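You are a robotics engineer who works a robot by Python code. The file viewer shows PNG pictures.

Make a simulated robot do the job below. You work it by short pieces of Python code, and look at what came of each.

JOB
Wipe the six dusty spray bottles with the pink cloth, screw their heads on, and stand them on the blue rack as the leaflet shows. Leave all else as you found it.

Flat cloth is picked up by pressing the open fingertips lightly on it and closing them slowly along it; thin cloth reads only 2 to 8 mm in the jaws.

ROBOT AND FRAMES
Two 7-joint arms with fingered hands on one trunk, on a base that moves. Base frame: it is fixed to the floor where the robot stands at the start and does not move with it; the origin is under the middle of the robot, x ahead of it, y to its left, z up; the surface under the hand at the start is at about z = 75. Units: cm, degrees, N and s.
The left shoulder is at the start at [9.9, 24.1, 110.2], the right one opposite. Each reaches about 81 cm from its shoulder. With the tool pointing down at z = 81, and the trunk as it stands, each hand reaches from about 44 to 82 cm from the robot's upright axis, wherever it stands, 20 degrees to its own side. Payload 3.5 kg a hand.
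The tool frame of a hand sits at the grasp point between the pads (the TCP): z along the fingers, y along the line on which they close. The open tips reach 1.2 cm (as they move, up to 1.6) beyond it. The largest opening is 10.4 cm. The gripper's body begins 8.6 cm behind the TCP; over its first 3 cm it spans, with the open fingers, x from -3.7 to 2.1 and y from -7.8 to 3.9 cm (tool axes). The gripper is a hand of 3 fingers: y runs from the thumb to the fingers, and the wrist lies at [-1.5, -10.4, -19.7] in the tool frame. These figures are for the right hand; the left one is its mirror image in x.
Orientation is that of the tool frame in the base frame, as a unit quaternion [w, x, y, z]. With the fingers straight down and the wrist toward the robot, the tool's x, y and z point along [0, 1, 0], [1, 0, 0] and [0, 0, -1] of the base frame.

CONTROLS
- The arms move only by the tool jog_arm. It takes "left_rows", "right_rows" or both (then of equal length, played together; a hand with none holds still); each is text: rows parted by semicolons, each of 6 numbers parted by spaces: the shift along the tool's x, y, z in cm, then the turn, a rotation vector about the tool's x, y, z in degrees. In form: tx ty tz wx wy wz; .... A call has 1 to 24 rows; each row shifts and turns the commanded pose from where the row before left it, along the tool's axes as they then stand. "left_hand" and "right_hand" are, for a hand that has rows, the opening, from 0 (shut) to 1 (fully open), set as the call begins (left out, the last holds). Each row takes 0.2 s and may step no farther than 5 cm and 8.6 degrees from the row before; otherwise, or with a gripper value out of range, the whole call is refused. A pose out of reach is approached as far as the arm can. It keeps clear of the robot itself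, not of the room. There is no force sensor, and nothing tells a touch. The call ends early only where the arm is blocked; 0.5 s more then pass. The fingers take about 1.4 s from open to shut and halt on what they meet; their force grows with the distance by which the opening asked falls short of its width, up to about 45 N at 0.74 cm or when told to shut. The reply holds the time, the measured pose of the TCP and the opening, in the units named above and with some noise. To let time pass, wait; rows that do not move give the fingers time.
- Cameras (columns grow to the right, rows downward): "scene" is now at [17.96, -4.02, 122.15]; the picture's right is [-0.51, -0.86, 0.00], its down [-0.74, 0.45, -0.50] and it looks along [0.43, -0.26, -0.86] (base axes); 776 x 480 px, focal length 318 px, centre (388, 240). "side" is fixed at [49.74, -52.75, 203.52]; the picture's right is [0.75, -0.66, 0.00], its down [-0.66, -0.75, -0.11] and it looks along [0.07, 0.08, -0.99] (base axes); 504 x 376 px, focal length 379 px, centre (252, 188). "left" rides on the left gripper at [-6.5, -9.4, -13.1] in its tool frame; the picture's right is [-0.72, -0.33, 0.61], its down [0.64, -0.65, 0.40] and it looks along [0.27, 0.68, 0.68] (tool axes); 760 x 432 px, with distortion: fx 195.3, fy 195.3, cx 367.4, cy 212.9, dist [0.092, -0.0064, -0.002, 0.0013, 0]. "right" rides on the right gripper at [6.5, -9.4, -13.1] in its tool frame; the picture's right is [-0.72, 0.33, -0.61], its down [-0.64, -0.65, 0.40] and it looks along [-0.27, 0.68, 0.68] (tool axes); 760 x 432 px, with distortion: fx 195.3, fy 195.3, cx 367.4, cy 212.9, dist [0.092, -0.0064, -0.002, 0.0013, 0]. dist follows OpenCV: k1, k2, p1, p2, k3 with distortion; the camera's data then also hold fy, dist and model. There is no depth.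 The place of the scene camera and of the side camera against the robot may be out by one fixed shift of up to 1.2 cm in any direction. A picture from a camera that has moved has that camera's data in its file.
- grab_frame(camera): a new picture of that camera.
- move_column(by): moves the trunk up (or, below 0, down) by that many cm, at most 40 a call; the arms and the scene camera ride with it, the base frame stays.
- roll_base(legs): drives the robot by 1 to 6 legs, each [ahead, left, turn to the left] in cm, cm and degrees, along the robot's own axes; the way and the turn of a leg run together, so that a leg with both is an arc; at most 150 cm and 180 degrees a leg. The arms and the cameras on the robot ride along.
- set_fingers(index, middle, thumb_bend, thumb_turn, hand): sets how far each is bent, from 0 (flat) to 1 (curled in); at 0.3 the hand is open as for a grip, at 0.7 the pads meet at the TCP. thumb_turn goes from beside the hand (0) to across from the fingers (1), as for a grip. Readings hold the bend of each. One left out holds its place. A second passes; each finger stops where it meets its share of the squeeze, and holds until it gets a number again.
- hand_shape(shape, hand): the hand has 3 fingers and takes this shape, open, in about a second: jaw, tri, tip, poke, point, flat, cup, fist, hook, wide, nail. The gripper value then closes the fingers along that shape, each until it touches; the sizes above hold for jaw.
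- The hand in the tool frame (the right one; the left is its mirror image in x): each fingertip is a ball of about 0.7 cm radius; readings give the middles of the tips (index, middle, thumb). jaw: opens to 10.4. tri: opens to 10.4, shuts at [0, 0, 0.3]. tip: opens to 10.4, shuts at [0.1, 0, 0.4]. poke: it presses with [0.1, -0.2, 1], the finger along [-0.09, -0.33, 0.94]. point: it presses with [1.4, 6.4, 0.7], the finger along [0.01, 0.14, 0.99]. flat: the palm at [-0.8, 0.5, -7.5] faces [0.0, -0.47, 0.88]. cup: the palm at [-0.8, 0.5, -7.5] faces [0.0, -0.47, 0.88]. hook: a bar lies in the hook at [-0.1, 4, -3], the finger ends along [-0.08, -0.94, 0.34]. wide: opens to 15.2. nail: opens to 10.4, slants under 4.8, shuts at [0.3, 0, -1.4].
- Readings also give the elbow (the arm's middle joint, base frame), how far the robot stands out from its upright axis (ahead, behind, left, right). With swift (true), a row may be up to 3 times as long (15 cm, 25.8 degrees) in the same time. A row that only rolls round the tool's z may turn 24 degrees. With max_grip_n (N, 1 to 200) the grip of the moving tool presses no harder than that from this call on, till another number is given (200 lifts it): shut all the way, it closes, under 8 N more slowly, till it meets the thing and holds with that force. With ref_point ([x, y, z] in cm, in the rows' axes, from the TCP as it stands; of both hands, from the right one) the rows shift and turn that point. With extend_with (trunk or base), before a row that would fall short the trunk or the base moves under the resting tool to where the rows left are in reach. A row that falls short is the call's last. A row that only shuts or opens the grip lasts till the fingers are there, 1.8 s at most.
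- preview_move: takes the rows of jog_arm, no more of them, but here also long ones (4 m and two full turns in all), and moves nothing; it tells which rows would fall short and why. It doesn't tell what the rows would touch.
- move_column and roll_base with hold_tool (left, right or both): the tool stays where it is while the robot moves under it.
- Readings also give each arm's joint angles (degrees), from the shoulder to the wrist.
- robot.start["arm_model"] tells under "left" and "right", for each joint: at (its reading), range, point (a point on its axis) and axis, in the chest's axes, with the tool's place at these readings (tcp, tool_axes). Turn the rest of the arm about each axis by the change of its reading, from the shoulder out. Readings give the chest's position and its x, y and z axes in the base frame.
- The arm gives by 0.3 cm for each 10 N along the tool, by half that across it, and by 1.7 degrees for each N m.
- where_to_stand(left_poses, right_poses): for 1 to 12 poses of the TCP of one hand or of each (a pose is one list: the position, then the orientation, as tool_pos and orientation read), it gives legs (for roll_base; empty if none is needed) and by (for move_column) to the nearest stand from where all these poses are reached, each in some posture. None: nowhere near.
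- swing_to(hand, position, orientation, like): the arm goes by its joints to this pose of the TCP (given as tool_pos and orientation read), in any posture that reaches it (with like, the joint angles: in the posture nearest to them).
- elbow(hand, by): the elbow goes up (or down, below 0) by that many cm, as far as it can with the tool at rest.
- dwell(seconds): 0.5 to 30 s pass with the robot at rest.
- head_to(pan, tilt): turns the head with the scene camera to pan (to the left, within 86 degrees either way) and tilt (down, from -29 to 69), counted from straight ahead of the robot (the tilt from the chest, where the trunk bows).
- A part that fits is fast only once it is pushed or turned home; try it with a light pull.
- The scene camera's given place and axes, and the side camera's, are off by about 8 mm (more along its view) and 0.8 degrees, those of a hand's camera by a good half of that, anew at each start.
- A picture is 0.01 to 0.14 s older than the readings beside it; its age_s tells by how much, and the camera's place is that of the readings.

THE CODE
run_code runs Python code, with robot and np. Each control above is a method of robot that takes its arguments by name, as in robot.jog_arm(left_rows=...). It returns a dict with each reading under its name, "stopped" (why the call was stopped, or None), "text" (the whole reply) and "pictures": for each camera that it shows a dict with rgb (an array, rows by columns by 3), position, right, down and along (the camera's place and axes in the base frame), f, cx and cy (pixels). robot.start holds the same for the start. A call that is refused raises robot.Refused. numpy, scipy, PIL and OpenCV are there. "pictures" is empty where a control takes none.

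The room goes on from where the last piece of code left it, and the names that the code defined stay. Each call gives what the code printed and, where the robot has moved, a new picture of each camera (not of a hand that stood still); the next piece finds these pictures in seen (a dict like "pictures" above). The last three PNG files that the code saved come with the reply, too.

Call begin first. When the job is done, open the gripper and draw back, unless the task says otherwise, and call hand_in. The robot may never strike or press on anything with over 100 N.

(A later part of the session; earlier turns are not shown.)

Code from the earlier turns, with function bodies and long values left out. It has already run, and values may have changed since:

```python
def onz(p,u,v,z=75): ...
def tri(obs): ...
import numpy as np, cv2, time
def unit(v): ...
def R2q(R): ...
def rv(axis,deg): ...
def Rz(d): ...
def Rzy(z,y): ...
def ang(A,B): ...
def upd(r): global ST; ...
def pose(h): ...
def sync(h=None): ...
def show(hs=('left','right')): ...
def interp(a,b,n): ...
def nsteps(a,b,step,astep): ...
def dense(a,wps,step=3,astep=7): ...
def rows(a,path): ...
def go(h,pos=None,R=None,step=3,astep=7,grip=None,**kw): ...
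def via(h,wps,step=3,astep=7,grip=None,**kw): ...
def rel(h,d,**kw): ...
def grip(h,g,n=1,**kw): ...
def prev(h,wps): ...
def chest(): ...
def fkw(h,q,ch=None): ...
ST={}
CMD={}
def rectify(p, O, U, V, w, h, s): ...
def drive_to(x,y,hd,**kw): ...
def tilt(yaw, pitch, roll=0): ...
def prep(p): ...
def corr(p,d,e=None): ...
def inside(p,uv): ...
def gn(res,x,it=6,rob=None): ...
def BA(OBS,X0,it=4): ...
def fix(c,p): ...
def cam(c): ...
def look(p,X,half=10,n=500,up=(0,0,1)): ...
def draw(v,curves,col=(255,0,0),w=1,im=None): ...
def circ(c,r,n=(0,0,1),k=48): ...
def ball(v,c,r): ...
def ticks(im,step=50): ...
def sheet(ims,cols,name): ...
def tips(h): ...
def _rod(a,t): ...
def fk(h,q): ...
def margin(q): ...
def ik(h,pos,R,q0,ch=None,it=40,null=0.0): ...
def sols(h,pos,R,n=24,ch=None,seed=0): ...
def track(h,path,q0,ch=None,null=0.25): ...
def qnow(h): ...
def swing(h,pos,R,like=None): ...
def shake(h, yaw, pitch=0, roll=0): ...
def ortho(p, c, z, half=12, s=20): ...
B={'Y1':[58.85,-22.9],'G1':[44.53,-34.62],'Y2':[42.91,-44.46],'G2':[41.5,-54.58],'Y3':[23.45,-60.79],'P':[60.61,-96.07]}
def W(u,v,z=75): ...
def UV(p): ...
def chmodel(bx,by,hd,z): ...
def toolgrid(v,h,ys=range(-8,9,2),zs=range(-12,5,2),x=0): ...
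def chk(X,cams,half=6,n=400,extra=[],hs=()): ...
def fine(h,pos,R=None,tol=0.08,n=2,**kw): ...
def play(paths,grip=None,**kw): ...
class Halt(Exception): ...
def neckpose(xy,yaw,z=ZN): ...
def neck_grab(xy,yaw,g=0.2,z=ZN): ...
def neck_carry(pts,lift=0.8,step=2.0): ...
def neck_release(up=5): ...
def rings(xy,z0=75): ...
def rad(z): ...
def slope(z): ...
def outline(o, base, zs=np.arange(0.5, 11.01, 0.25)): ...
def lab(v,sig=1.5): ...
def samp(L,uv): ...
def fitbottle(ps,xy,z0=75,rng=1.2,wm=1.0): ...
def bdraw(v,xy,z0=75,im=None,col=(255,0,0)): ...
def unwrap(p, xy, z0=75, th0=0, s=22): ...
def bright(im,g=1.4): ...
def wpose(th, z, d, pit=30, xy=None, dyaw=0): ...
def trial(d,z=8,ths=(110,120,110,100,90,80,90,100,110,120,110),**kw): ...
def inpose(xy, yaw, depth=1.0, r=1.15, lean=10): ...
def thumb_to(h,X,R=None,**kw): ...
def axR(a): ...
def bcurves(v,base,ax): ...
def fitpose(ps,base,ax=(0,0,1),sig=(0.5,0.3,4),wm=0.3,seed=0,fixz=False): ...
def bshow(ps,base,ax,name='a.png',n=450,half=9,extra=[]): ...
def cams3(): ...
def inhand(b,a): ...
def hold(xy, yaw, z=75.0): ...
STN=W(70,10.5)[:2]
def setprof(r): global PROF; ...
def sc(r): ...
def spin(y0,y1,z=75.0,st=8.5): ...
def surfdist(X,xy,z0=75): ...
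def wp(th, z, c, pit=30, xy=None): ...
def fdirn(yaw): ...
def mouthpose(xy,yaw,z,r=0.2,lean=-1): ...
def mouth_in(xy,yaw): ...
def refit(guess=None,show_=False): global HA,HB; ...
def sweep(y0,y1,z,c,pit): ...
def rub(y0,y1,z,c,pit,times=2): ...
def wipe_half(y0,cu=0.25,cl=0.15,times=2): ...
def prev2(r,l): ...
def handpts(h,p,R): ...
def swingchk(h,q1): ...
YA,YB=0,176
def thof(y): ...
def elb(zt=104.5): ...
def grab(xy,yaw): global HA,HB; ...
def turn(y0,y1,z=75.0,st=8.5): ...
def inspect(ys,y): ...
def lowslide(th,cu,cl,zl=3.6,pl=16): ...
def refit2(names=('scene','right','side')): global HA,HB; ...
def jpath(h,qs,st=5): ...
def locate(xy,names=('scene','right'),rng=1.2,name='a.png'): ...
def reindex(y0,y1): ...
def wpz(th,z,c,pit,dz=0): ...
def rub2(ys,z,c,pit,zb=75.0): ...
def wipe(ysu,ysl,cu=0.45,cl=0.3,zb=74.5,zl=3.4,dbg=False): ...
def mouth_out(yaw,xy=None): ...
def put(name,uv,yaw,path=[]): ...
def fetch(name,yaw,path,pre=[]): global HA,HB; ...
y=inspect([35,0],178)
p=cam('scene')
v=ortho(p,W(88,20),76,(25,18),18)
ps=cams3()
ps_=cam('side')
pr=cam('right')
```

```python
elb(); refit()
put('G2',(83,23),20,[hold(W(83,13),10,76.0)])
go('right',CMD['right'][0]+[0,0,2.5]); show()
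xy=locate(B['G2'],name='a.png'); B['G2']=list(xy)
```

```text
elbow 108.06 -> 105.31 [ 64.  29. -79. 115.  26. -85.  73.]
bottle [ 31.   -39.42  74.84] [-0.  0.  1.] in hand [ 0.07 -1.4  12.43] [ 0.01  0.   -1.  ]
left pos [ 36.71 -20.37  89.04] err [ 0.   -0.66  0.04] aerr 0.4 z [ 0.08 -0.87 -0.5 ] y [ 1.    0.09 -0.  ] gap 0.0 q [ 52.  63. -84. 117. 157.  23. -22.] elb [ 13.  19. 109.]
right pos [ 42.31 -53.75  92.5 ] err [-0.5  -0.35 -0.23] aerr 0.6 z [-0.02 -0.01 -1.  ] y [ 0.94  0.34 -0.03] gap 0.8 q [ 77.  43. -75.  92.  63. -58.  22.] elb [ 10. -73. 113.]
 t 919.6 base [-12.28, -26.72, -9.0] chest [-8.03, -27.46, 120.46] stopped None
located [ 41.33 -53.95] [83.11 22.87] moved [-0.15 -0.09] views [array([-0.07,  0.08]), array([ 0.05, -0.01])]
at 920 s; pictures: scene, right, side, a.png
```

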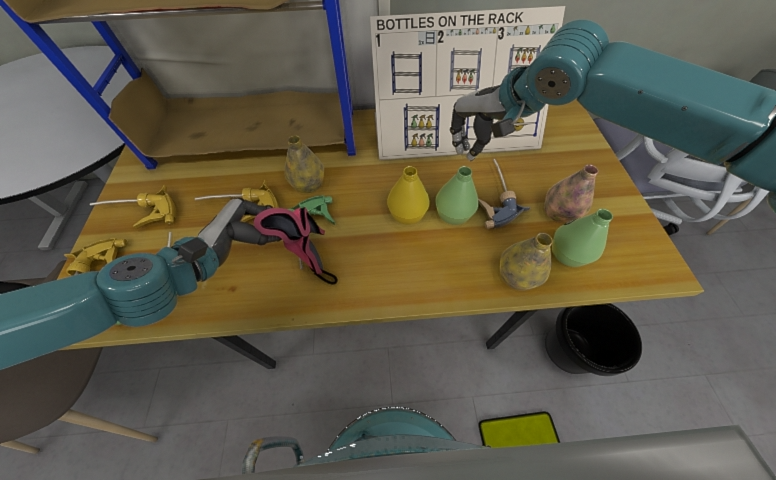

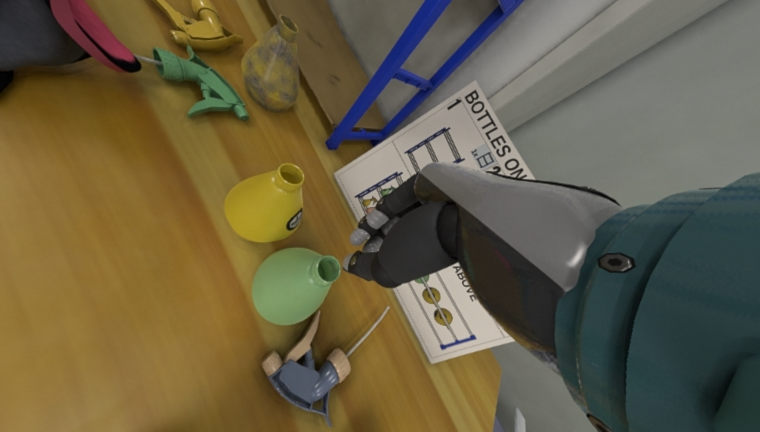

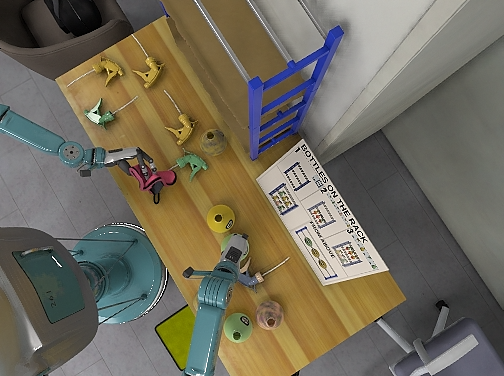

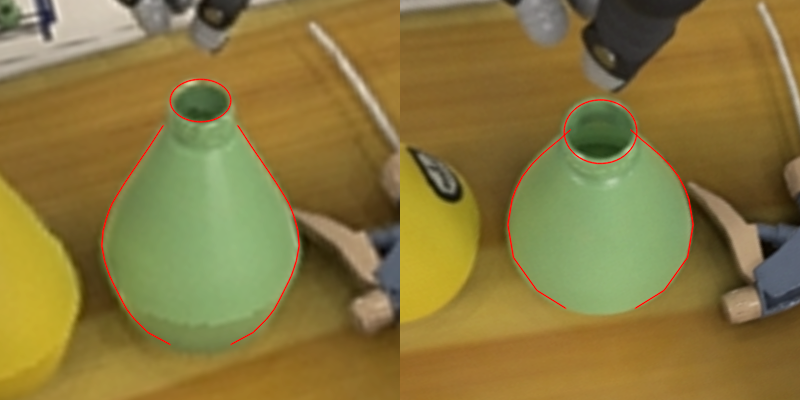

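```python
sync('right')
for yaw in (40,70,100):
    wps=[mouthpose(B['Y3'],yaw,92.5),mouthpose(B['Y3'],yaw,87.6),hold(W(82,8),(yaw+0)/2,75.8),hold(STN,0,75.8)]
    path=dense(CMD['right'],wps,3.5,8.3)
    try:
        t=track('right',path,qnow('right'))
        print(yaw,type(t),len(t))
        print(t if len(t)<4 else np.round(np.array(t[0] if isinstance(t,tuple) else t))[::3])
    except Exception as e: print(e)
    print(prev('right',wps))
```

```text
40 <class 'tuple'> 2
(array([[ 75.98,  48.87, -74.99,  98.72,  64.89, -56.65,  18.93],
       [ 74.68,  54.7 , -74.76, 104.77,  67.35, -55.21,  15.66],
       [ 73.37,  60.51, -74.57, 110.14,  70.25, -53.45,  11.61],
       [ 72.02,  66.36, -74.45, 114.9 ,  73.66, -51.42,   6.69],
       [ 70.63,  72.28, -74.42, 119.08,  77.66, -49.2 ,   0.79],
       [ 69.18,  78.27, -74.52, 122.68,  82.37, -46.92,  -6.25],
       [ 66.55,  77.23, -76.27, 121.13,  79.57, -43.61,  -6.49],
       [ 64.  ,  75.91, -77.86, 119.16,  76.94, -40.43,  -6.73],
       [ 63.94,  72.37, -77.77, 121.97,  65.39, -42.64,   9.37],
       [ 63.41,  68.04, -77.12, 124.1 ,  55.32, -46.97,  23.61],
       [ 62.73,  62.96, -76.3 , 125.48,  47.19, -52.84,  35.5 ],
       [ 62.22,  57.25, -75.7 , 126.03,  40.8 , -59.58,  45.3 ],
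       [ 62.21,  50.16, -75.68, 125.14,  35.71, -67.18,  53.52],
       [ 62.61,  42.85, -76.18, 123.12,  31.76, -74.34,  60.52],
       [ 63.41,  35.5 , -77.11, 119.97,  28.77, -80.7 ,  66.78],
       [ 64.59,  28.24, -78.41, 115.73,  26.66, -86.07,  72.63]]), array([0., 0., 0., 0., 0., 0., 0., 0., 0., 0., 0., 0., 0., 0., 0., 0.]))
every row is in reach
right fingertips at the last pose, as now bent (base frame): [[33.8, -38.5, 87.9], [33.8, -40.2, 88.0], [31.5, -39.1, 88.0]]
70 <class 'tuple'> 2
(array([[ 76.35,  48.12, -75.  ,  96.55,  68.46, -55.74,  12.74],
       [ 75.42,  52.93, -74.71, 100.34,  74.72, -54.27,   3.08],
       [ 74.42,  57.41, -74.29, 103.46,  81.38, -53.54,  -7.29],
       [ 73.29,  61.58, -73.72, 106.03,  88.12, -53.7 , -18.03],
       [ 72.05,  65.46, -73.04, 108.18,  94.61, -54.76, -28.77],
       [ 70.76,  69.08, -72.34, 110.03, 100.55, -56.63, -39.19],
       [ 69.49,  72.49, -71.75, 111.7 , 105.75, -59.12, -49.1 ],
       [ 66.95,  71.59, -73.12, 110.22, 104.49, -56.28, -51.05],
       [ 64.47,  70.41, -74.36, 108.34, 103.44, -53.58, -53.1 ],
       [ 64.95,  69.36, -75.47, 111.82,  96.21, -49.11, -39.69],
       [ 65.54,  67.75, -76.66, 115.05,  86.84, -46.08, -24.4 ],
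       [ 65.84,  65.47, -77.49, 117.91,  75.82, -45.18,  -7.77],
       [ 65.52,  62.41, -77.53, 120.3 ,  64.45, -46.9 ,   8.8 ],
       [ 64.63,  58.54, -76.87, 122.07,  54.17, -51.11,  23.8 ],
       [ 63.7 ,  53.36, -76.17, 122.91,  45.39, -57.56,  36.75],
       [ 63.05,  47.53, -75.81, 122.76,  38.54, -64.96,  47.47],
       [ 62.86,  41.25, -75.96, 121.54,  33.24, -72.55,  56.58],
       [ 63.17,  34.72, -76.63, 119.2 ,  29.21, -79.79,  64.63],
       [ 63.99,  28.13, -77.74, 115.73,  26.38, -86.33,  72.11]]), array([0., 0., 0., 0., 0., 0., 0., 0., 0., 0., 0., 0., 0., 0., 0., 0., 0., 0., 0.]))
every row is in reach
right fingertips at the last pose, as now bent (base frame): [[33.8, -38.5, 87.9], [33.8, -40.2, 88.0], [31.5, -39.1, 88.0]]
100 <class 'tuple'> 2
(array([[ 76.77,  46.69, -75.07,  94.35,  69.51, -55.62,  10.77],
       [ 76.22,  49.96, -74.76,  96.09,  76.69, -54.57,  -0.7 ],
       [ 75.56,  52.79, -74.22,  97.28,  83.92, -54.75, -12.49],
       [ 74.78,  55.19, -73.49,  98.08,  90.74, -56.17, -24.06],
       [ 73.98,  57.22, -72.68,  98.61,  96.79, -58.66, -35.  ],
       [ 73.24,  58.94, -71.94,  99.02, 101.9 , -61.94, -45.09],
       [ 72.64,  60.43, -71.41,  99.42, 106.05, -65.75, -54.29],
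       [ 72.24,  61.74, -71.14,  99.93, 109.3 , -69.84, -62.66],
       [ 72.04,  62.94, -71.2 , 100.65, 111.76, -74.03, -70.33],
       [ 72.09,  64.1 , -71.61, 101.65, 113.53, -78.16, -77.41],
       [ 69.94,  63.36, -73.12, 100.2 , 112.28, -75.65, -79.65],
       [ 67.79,  62.35, -74.45,  98.34, 111.16, -73.29, -81.93],
       [ 67.46,  62.59, -74.63, 100.95, 109.52, -67.92, -73.73],
       [ 67.25,  62.68, -74.99, 103.72, 106.79, -62.61, -64.74],
       [ 67.24,  62.57, -75.62, 106.57, 102.76, -57.55, -54.69],
       [ 67.45,  62.15, -76.54, 109.42,  97.18, -53.01, -43.31],
       [ 67.81,  61.36, -77.63, 112.19,  89.88, -49.42, -30.38],
       [ 68.08,  60.07, -78.58, 114.76,  80.92, -47.31, -16.  ],
       [ 67.94,  58.21, -78.99, 117.06,  70.92, -47.24,  -0.87],
       [ 67.23,  55.53, -78.76, 118.96,  60.65, -49.6 ,  14.03],
       [ 66.13,  52.15, -78.05, 120.31,  51.53, -54.02,  27.35],
       [ 65.05,  48.15, -77.33, 121.01,  43.95, -59.83,  38.82],
       [ 64.27,  43.62, -76.94, 120.96,  37.84, -66.39,  48.7 ],
       [ 63.9 ,  38.7 , -76.99, 120.09,  33.  , -73.2 ,  57.36],
       [ 63.98,  33.53, -77.47, 118.35,  29.28, -79.86,  65.22],
       [ 64.56,  28.23, -78.38, 115.73,  26.65, -86.08,  72.61]]), array([0., 0., 0., 0., 0., 0., 0., 0., 0., 0., 0., 0., 0., 0., 0., 0., 0., 0., 0., 0., 0., 0., 0., 0., 0., 0.]))
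every row is in reach
right fingertips at the last pose, as now bent (base frame): [[33.8, -38.5, 87.9], [33.8, -40.2, 88.0], [31.5, -39.1, 88.0]]
at 920 s; pictures: scene, side
```

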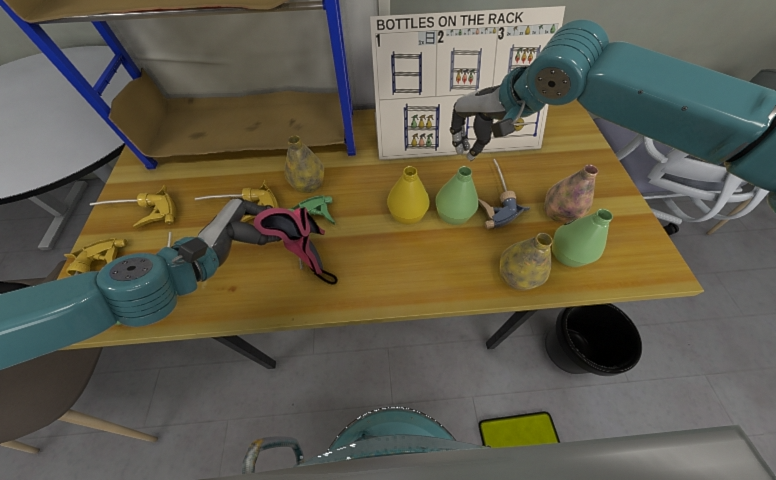

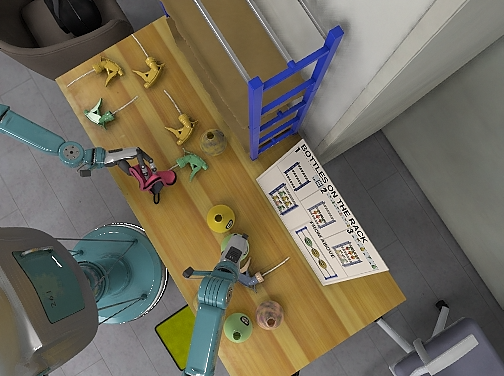

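```python
fetch('Y3',40,[(82,8.5,20,75.8)],pre=[mouthpose(B['Y3'],40,93)])
show()
```

```text
located [ 23.53 -61.2 ] [93.02  6.4 ] moved [ 0.06 -0.21] views [array([-0.25,  0.26]), array([-0.07, -0.07])]
in: thumb [ 0.2   0.01 -1.01] gap 0.07 [[0.72, 0.42, 0.32], [-1.1, 0.66, 0.26], [0.0, -0.53, 0.19]]
bottle [ 31.53 -38.29  75.05] [-0.01 -0.05  1.  ] in hand [ 0.88 -1.56 12.55] [-0.07  0.05 -1.  ]
left pos [ 36.71 -20.38  89.03] err [ 0.   -0.67  0.03] aerr 0.4 z [ 0.08 -0.87 -0.5 ] y [ 1.    0.09 -0.  ] gap 0.0 q [ 52.  63. -84. 117. 157.  23. -22.] elb [ 13.  19. 109.]
right pos [ 32.3  -39.    87.69] err [-0.09  0.03 -0.06] aerr 0.4 z [ 0.06 -0.01 -1.  ] y [ 1.   -0.    0.06] gap 0.0 q [ 58.  27. -75. 117.  18. -89.  70.] elb [ 11. -66. 103.]
 t 927.2 base [-12.28, -26.72, -9.0] chest [-7.94, -27.51, 120.49] stopped None
at 927 s; pictures: scene, right, side, b.png
```

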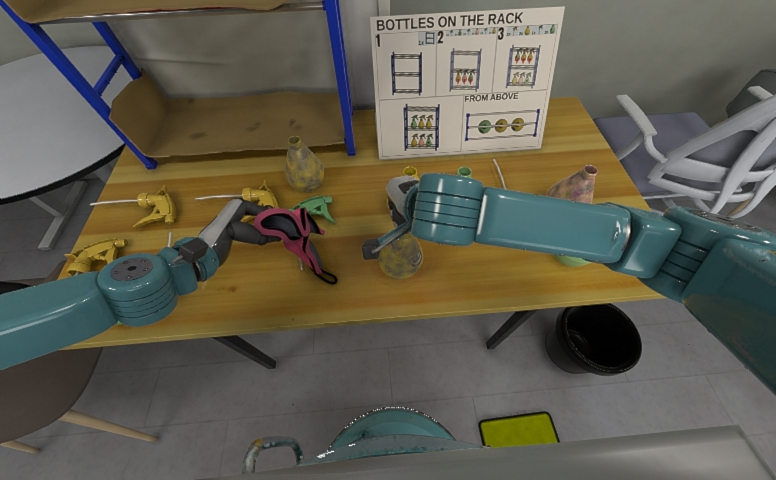

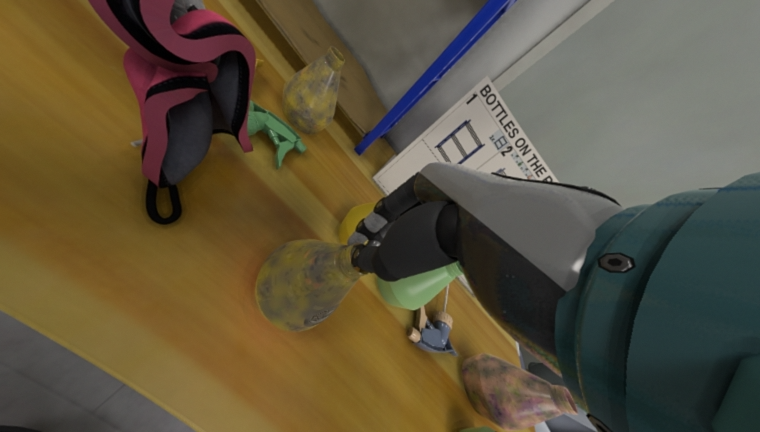

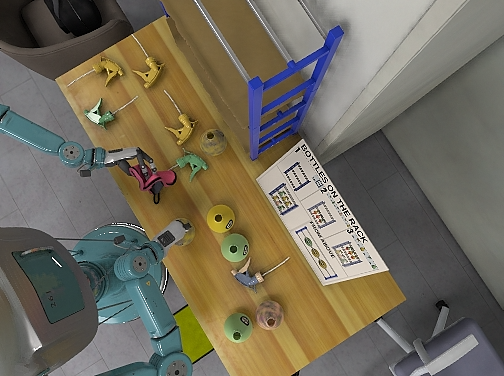

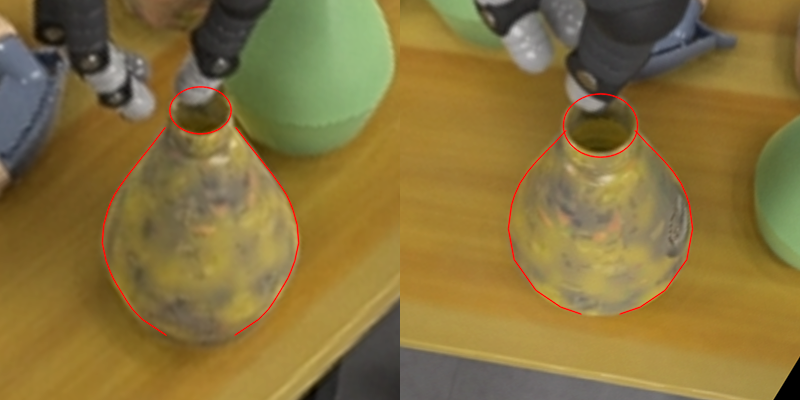

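```python
go('right',*hold(STN,0,75.0)); refit(show_=True)
```

```text
bottle [ 31.   -39.2   74.93] [-0.01  0.01  1.  ] in hand [ 0.76 -1.84 12.71] [-0.05  0.05 -1.  ]
at 928 s; pictures: scene, right, side, a.png
```

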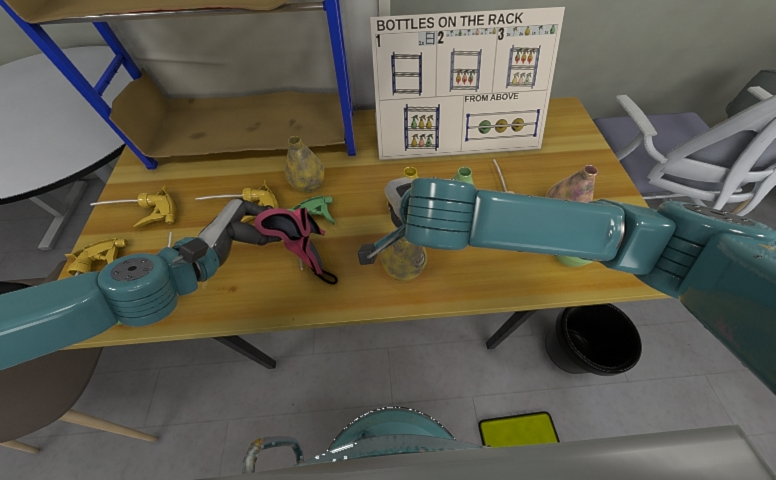

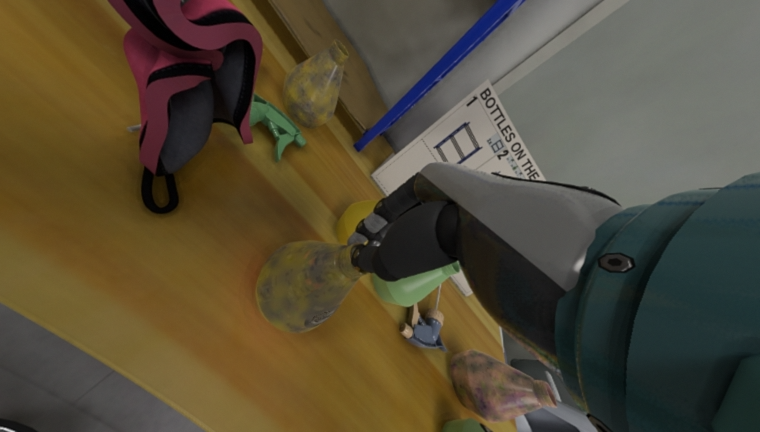

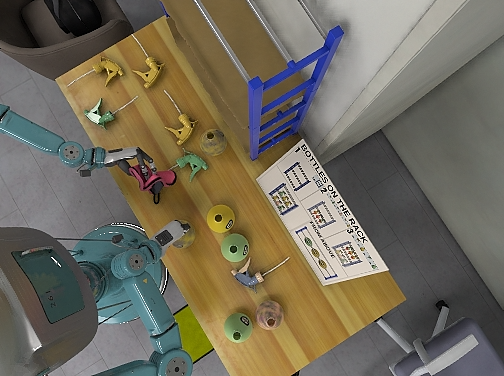

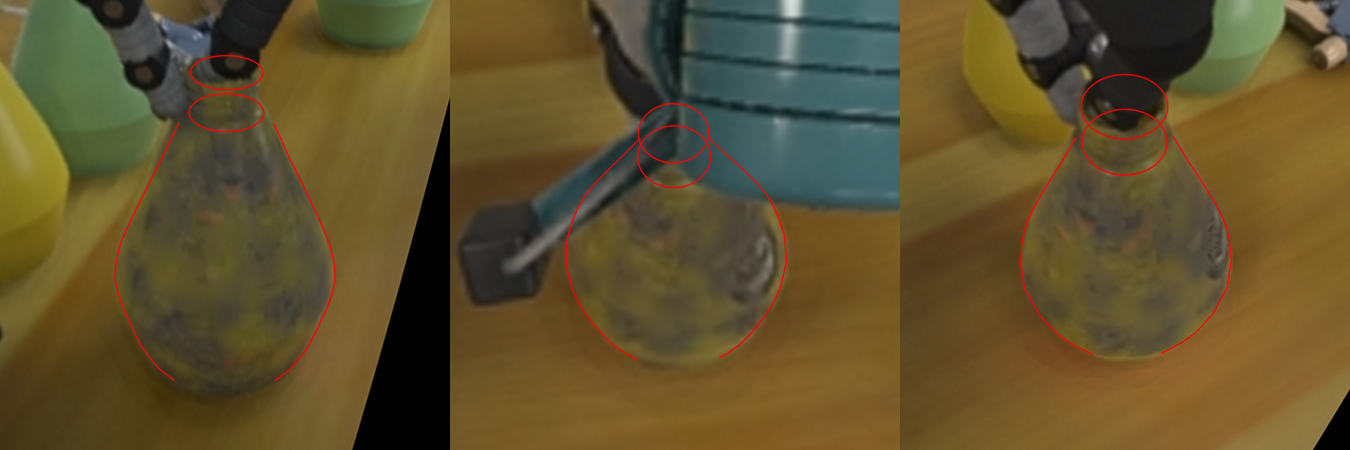

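```python
y=wipe([0,176,0],[0,176,0,176],cu=-0.1,cl=-0.2)
refit()
y=inspect([176],y)
```

```text
left pos [ 36.6 -20.6  89. ] err [-0.11 -0.89  0.  ] aerr 0.5 z [ 0.07 -0.87 -0.49] y [ 1.    0.08 -0.  ] gap 0.0 q [  75.   61. -112.  117.  141.   29.    2.] elb [ 17.  18. 113.]
right pos [ 30.17 -38.56  87.76] err [0.16 0.36 0.05] aerr 0.3 z [-0.05  0.06 -1.  ] y [-1.    0.07  0.05] gap 0.0 q [  82.    3.  -90.   52.  109. -106. -134.] elb [ 19. -55. 112.]
 t 958.0 base [-12.28, -26.72, -9.0] chest [-7.97, -27.42, 120.49] stopped None
bottle [ 31.76 -38.43  75.27] [-0.03 -0.11  0.99] in hand [ 0.48 -2.24 12.38] [ 0.05  0.07 -1.  ]
at 959 s; pictures: scene, right, side, a.png
```

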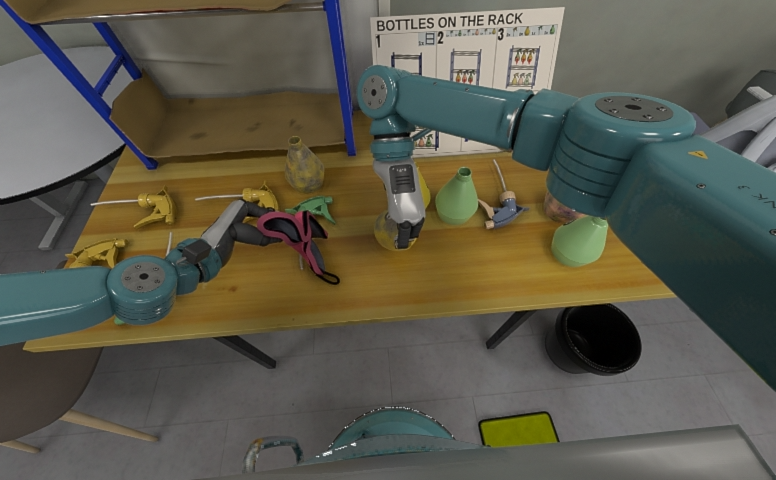

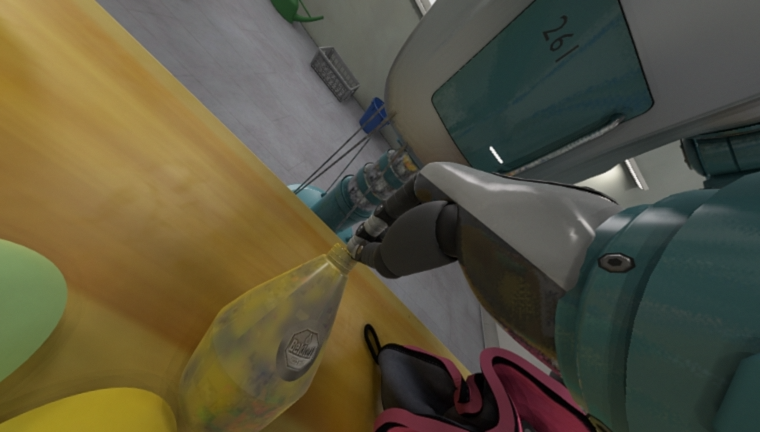

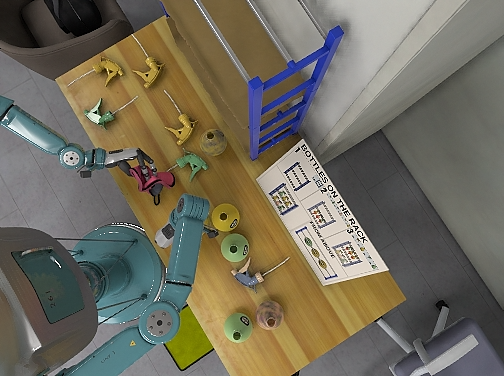

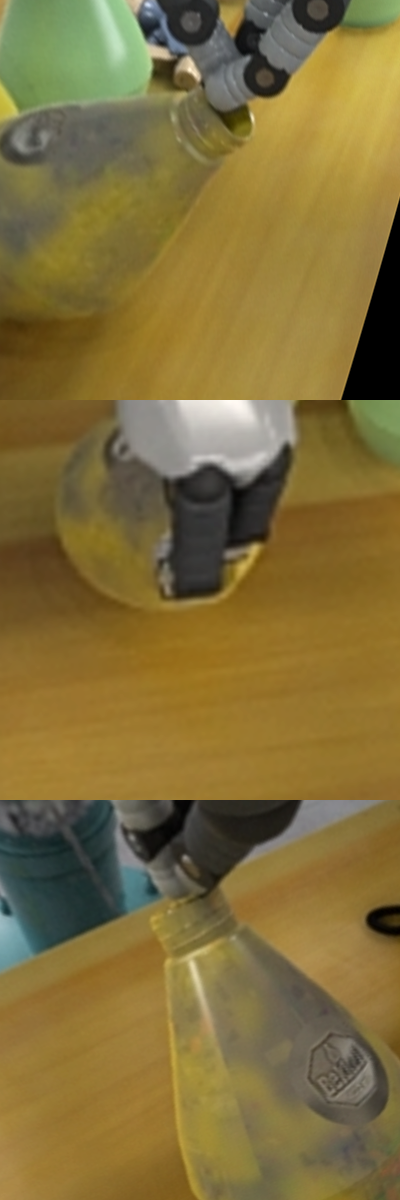

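```python
vs,out=chk([34,-38,83],('left','scene','right','side'),half=12,n=600,hs=('right',))
sheet([bright(o,1.2) for o in out],2,'a.png')
print(ST['right_fingertips'],ST['right_finger_gap'],ST['right_bend']); print(tips('right'))
```

```text
[[0.48, 0.17, 0.32], [-1.06, 0.35, 0.29], [-0.07, -0.02, 0.12]] 0.0 [0.71, 0.71, 0.72, 1.0]
[[ 29.95 -39.01  87.42]
 [ 29.88 -37.46  87.55]
 [ 30.19 -38.48  87.64]]
at 962 s; pictures: a.png
```

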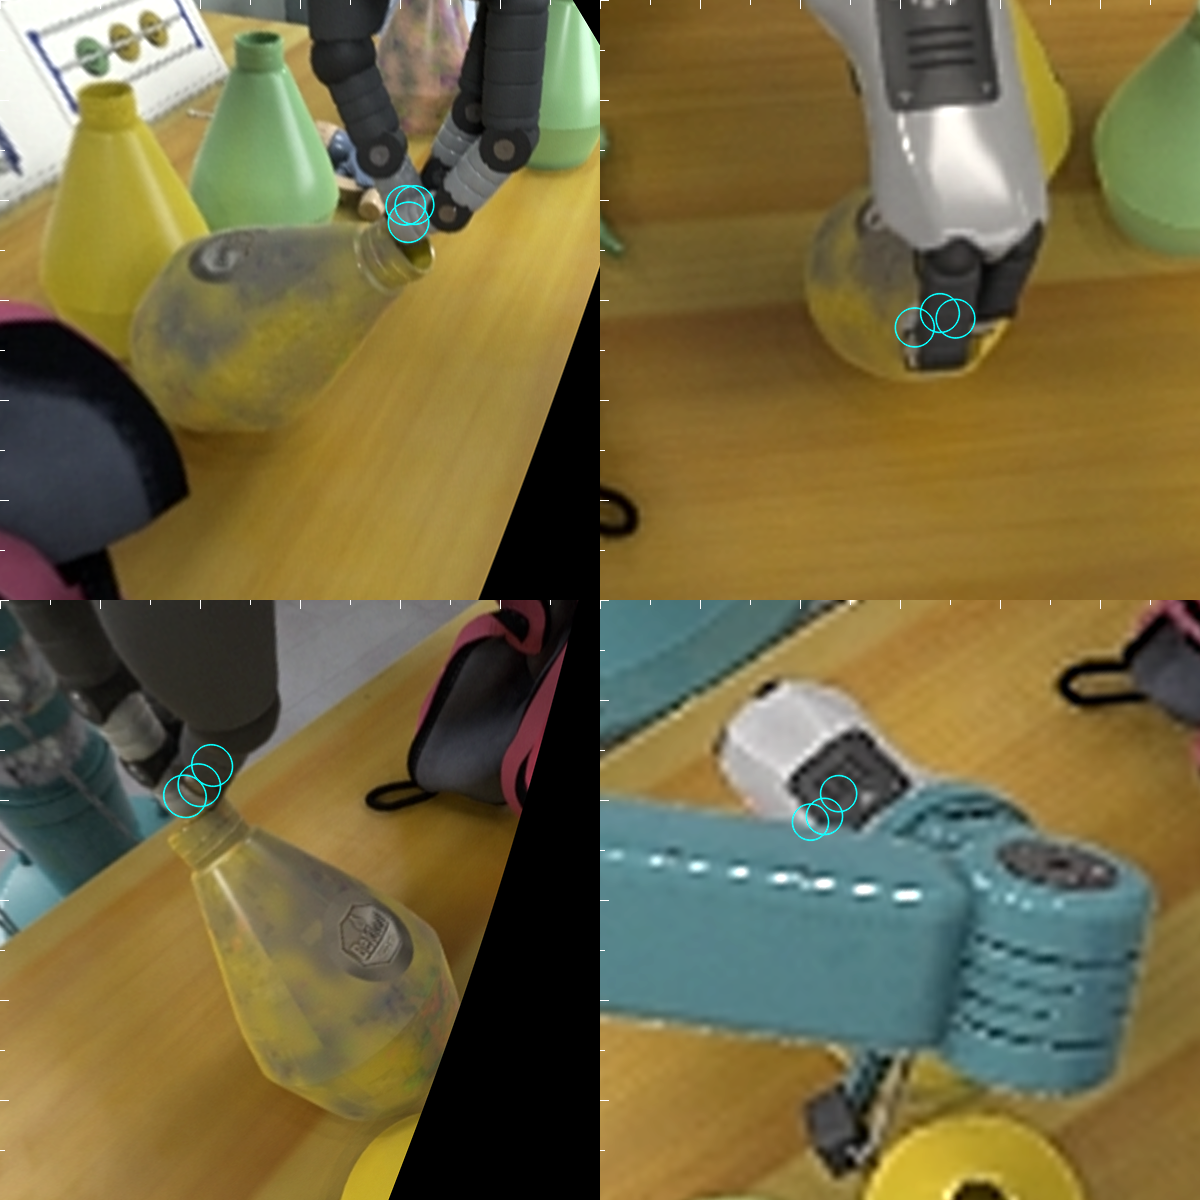

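```python
m,e=tri([(vs[0],412,252),(vs[2],200,822)]); print('mouth',m,e)
c,e=tri([(vs[0],225,330),(vs[2],350,1005-600+0),(vs[1],885-600,285)]) if False else tri([(vs[0],230,328),(vs[2],352,405),(vs[1],895-600,283)]); print('belly',c,e)
m,e=tri([(vs[0],412,252),(vs[2],200,222)]); print('mouth',m,e)
a=unit(m-c); print(a,np.linalg.norm(m-c)); b=m-13.3*a; print(b)
ps=cams3()
r=fitpose(ps,b,a,sig=(0.6,0.6,4)); print(r)
bshow(ps,r[0],r[1],half=11,n=500)
print(fitbottle([cam('side'),cam('left')],B['Y2'],rng=3.0),B['Y2'])
```

```text
mouth [ 36.48 -54.71  75.45] [4.36 4.36]
belly [ 37.51 -39.07  79.52] [0.43 0.28 0.57]
mouth [ 29.84 -38.62  85.63] [0.04 0.04]
[-0.78  0.05  0.62] 9.811867488575613
[ 40.24 -39.22  77.36]
(array([ 40.2 , -39.68,  77.48]), array([-0.77,  0.09,  0.63]))
[ 45.53 -44.48] [np.float64(44.0945337717539), np.float64(-43.64013953946794)]
at 965 s; pictures: a.png
```

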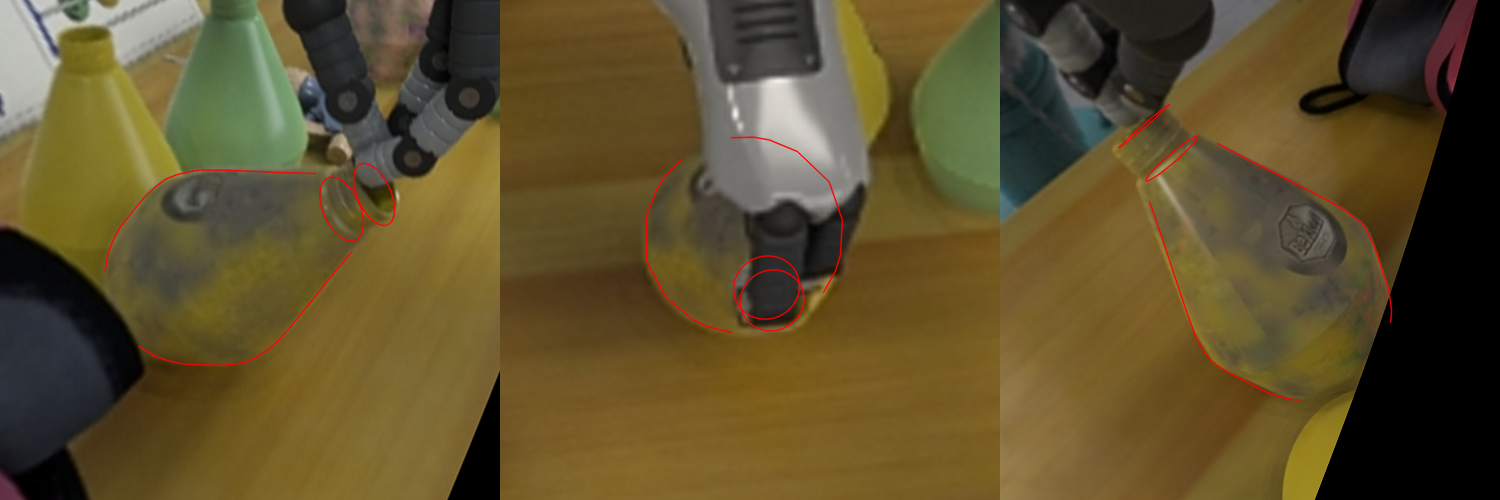

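```python
LB,LA=r
X=LB+13.3*LA+[0,0,0.8]
rim=circ(LB+13.3*LA,1.27,LA)
vs,out=chk(X,('left','right','scene'),half=3.5,n=600,hs=('right',),extra=[rim])
vs,out2=chk(X,('left','right','scene'),half=3.5,n=600)
sheet([bright(o,1.5) for o in out2+out],3,'a.png')
```

```text
at 965 s; pictures: a.png
```

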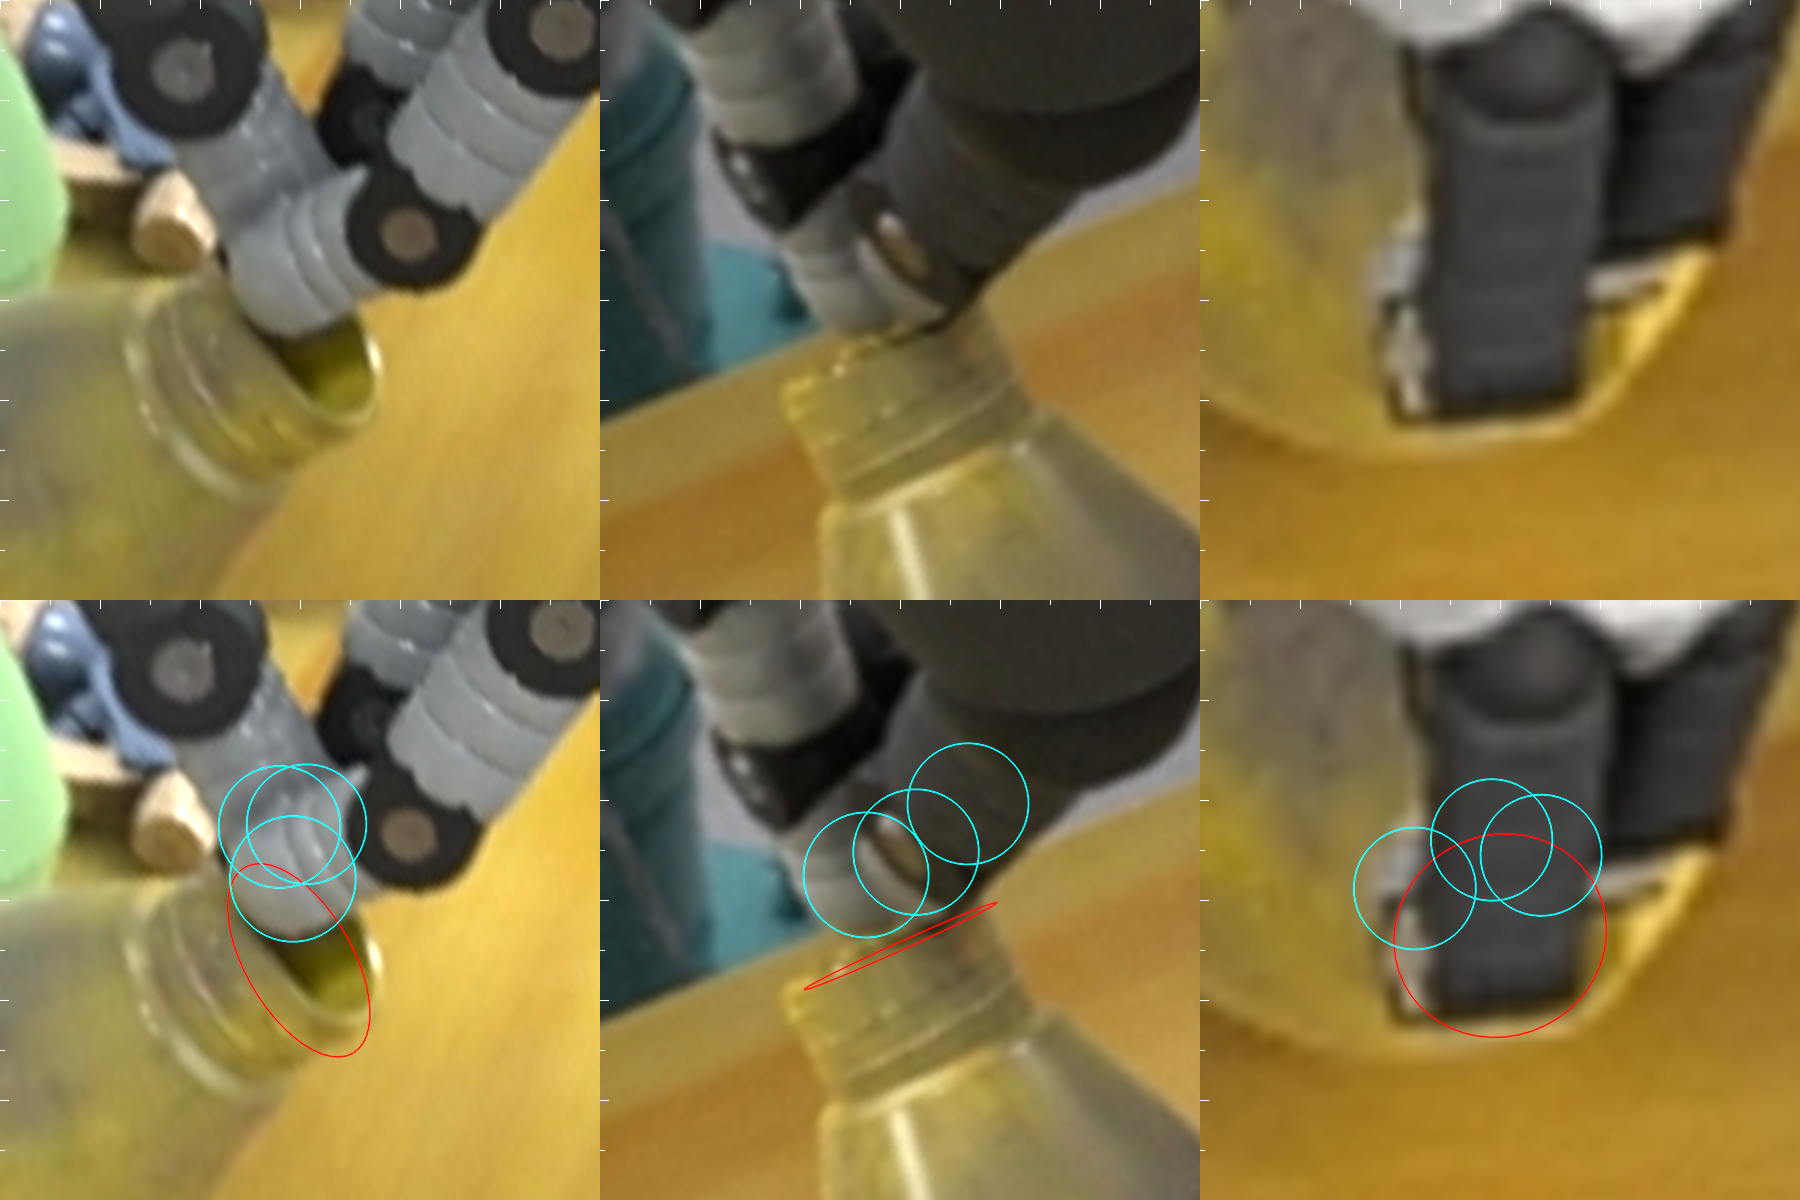

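```python
dn=unit(np.array([0,0,-1.])+LA*LA[2]); PV=LB+0.2*LA+3.3*dn; nA=unit(np.cross(LA,[0,0,1]))
C0=LB+13.4*LA-1.15*dn; print(PV,C0,nA)
P0=CMD['right'][0].copy(); R0=CMD['right'][1].copy(); M0=pose('right')[0].copy()
def arcp(al,comp):
    d=rv(nA,al)@(C0-PV); return PV+d-comp*unit(d)-C0
play({'right':[(P0+arcp(a,c),R0) for a,c in [(0,0.06),(1,0.1),(2,0.12),(3.5,0.14),(5,0.15),(6.5,0.16),(8,0.17)]]})
print('moved',pose('right')[0]-M0,'want',arcp(8,0.17))
ps=cams3(); a_=rv(nA,8)@LA; b_=PV+rv(nA,8)@(LB-PV)
r=fitpose(ps,b_,a_,sig=(0.6,0.6,4)); print(r,np.degrees(np.arccos(r[1][2])))
bshow(ps,r[0],r[1],half=11,n=500); print(ST['right_fingertips'])
```

```text
[ 37.98 -39.43  75.05] [ 30.59 -38.59  86.83] [ 0.11  0.99 -0.  ]
moved [ 1.79 -0.29  0.85] want [ 1.77 -0.2   0.77]
(array([ 40.29, -39.71,  76.91]), array([-0.63,  0.06,  0.77])) 39.496343162723164
[[0.48, 0.17, 0.32], [-1.06, 0.35, 0.29], [-0.07, -0.02, 0.12]]
at 967 s; pictures: scene, right, side, a.png
```

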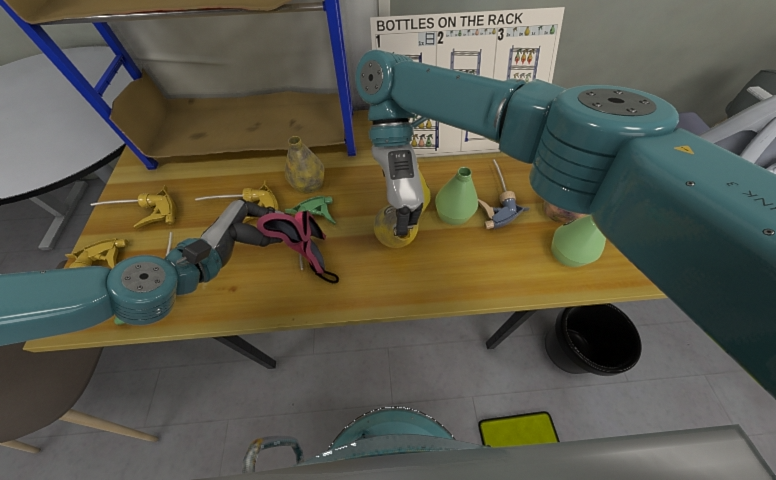

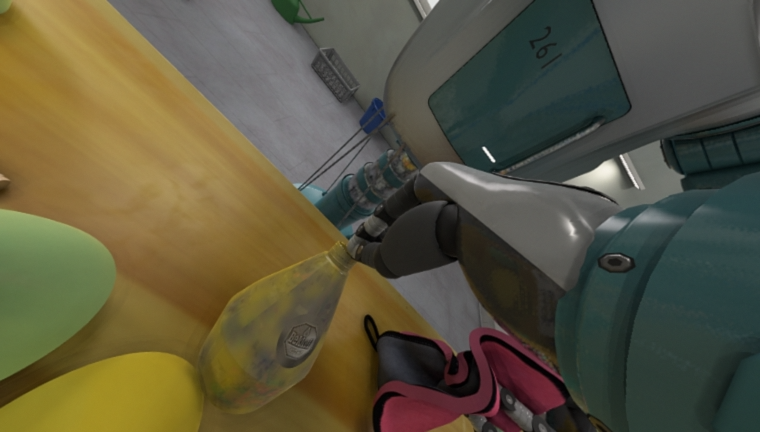

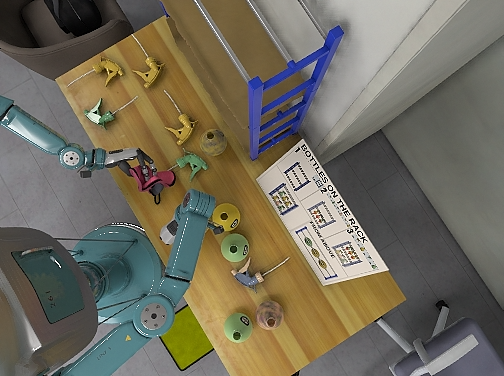

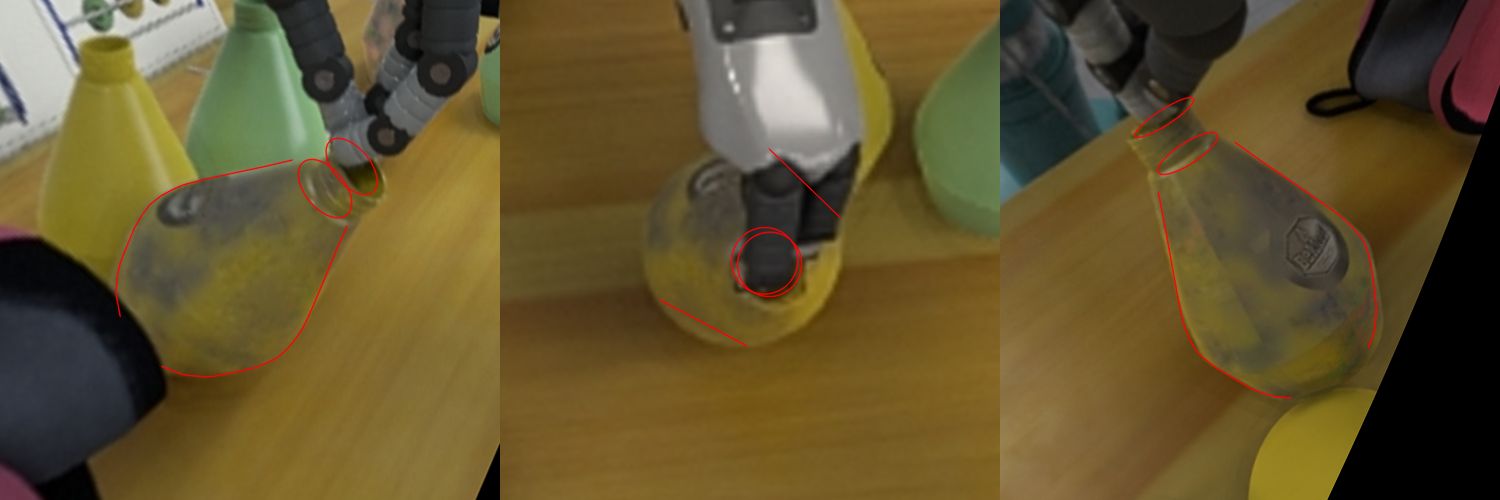

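```python
print(prev('right',[(P0+arcp(a,0.25),R0) for a in (20,30,40,48)]))
play({'right':[(P0+arcp(a,0.17+0.006*(a-8)),R0) for a in np.arange(10,25,2.0)]})
print('moved',pose('right')[0]-M0,'want',arcp(24,0.27)); show(('right',))
ps=cams3(); a_=rv(nA,24)@LA; b_=PV+rv(nA,24)@(LB-PV)
bshow(ps,b_,a_,half=11,n=500); print(ST['right_fingertips'])
```

```text
right hand would fall short: row 2, 3, 4 (row 2: joint 6 at its end (1 is at the shoulder); short by 2.4 cm and 0.0 degrees; no clear posture reaches the last pose from here; it does with the base 10.0 cm ahead and 0.0 to the left and the trunk moved by -15.0; it does with the tool turned by [-2.0, -30.0, -2.0] degrees about the base axes; with extend_with the robot looks for a place from which the rows are in reach)
right fingertips at the last pose, as now bent (base frame): [[41.0, -40.4, 88.9], [41.0, -38.8, 89.0], [41.3, -39.8, 89.1]]
NOTE ['right hand out of reach, approached as far as the arm can: row 7 (row 7: joint 6 at its end (1 is at the shoulder); short by 0.4 cm and 0.0 degrees)']
STOPPED None
Traceback (most recent call last):
  File "code102", line 2, in <module>
    play({'right':[(P0+arcp(a,0.17+0.006*(a-8)),R0) for a in np.arange(10,25,2.0)]})
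    ~~~~^^^^^^^^^^^^^^^^^^^^^^^^^^^^^^^^^^^^^^^^^^^^^^^^^^^^^^^^^^^^^^^^^^^^^^^^^^^^
  File "code35", line 18, in play
    raise Halt('move ended short')
Halt: move ended short
at 969 s; pictures: scene, right, side
```

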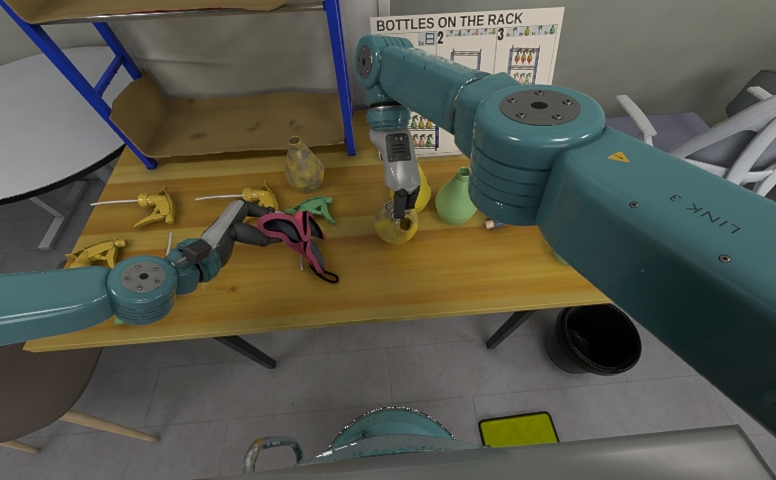

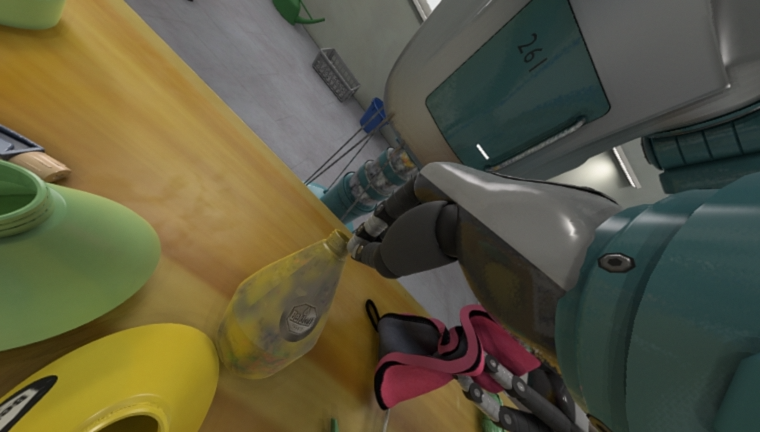

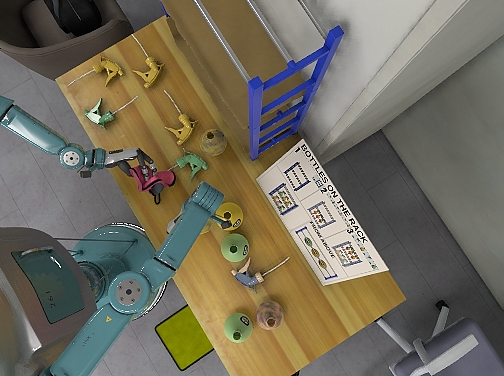

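```python
show(('right',))
vs,out=chk([37,-39,83],('left','scene','right'),half=10,n=600,hs=('right',))
sheet([bright(o,1.2) for o in out],3,'a.png')
```

```text
right pos [ 34.6  -39.09  89.55] err [0. 0. 0.] aerr 0.0 z [-0.05  0.06 -1.  ] y [-1.    0.07  0.05] gap 0.0 q [  86.  -14.  -94.   13.  108. -114. -156.] elb [ 19. -46. 114.]
 t 969.5 base [-12.28, -26.72, -9.0] chest [-7.97, -27.42, 120.48] stopped None
at 970 s; pictures: a.png
```

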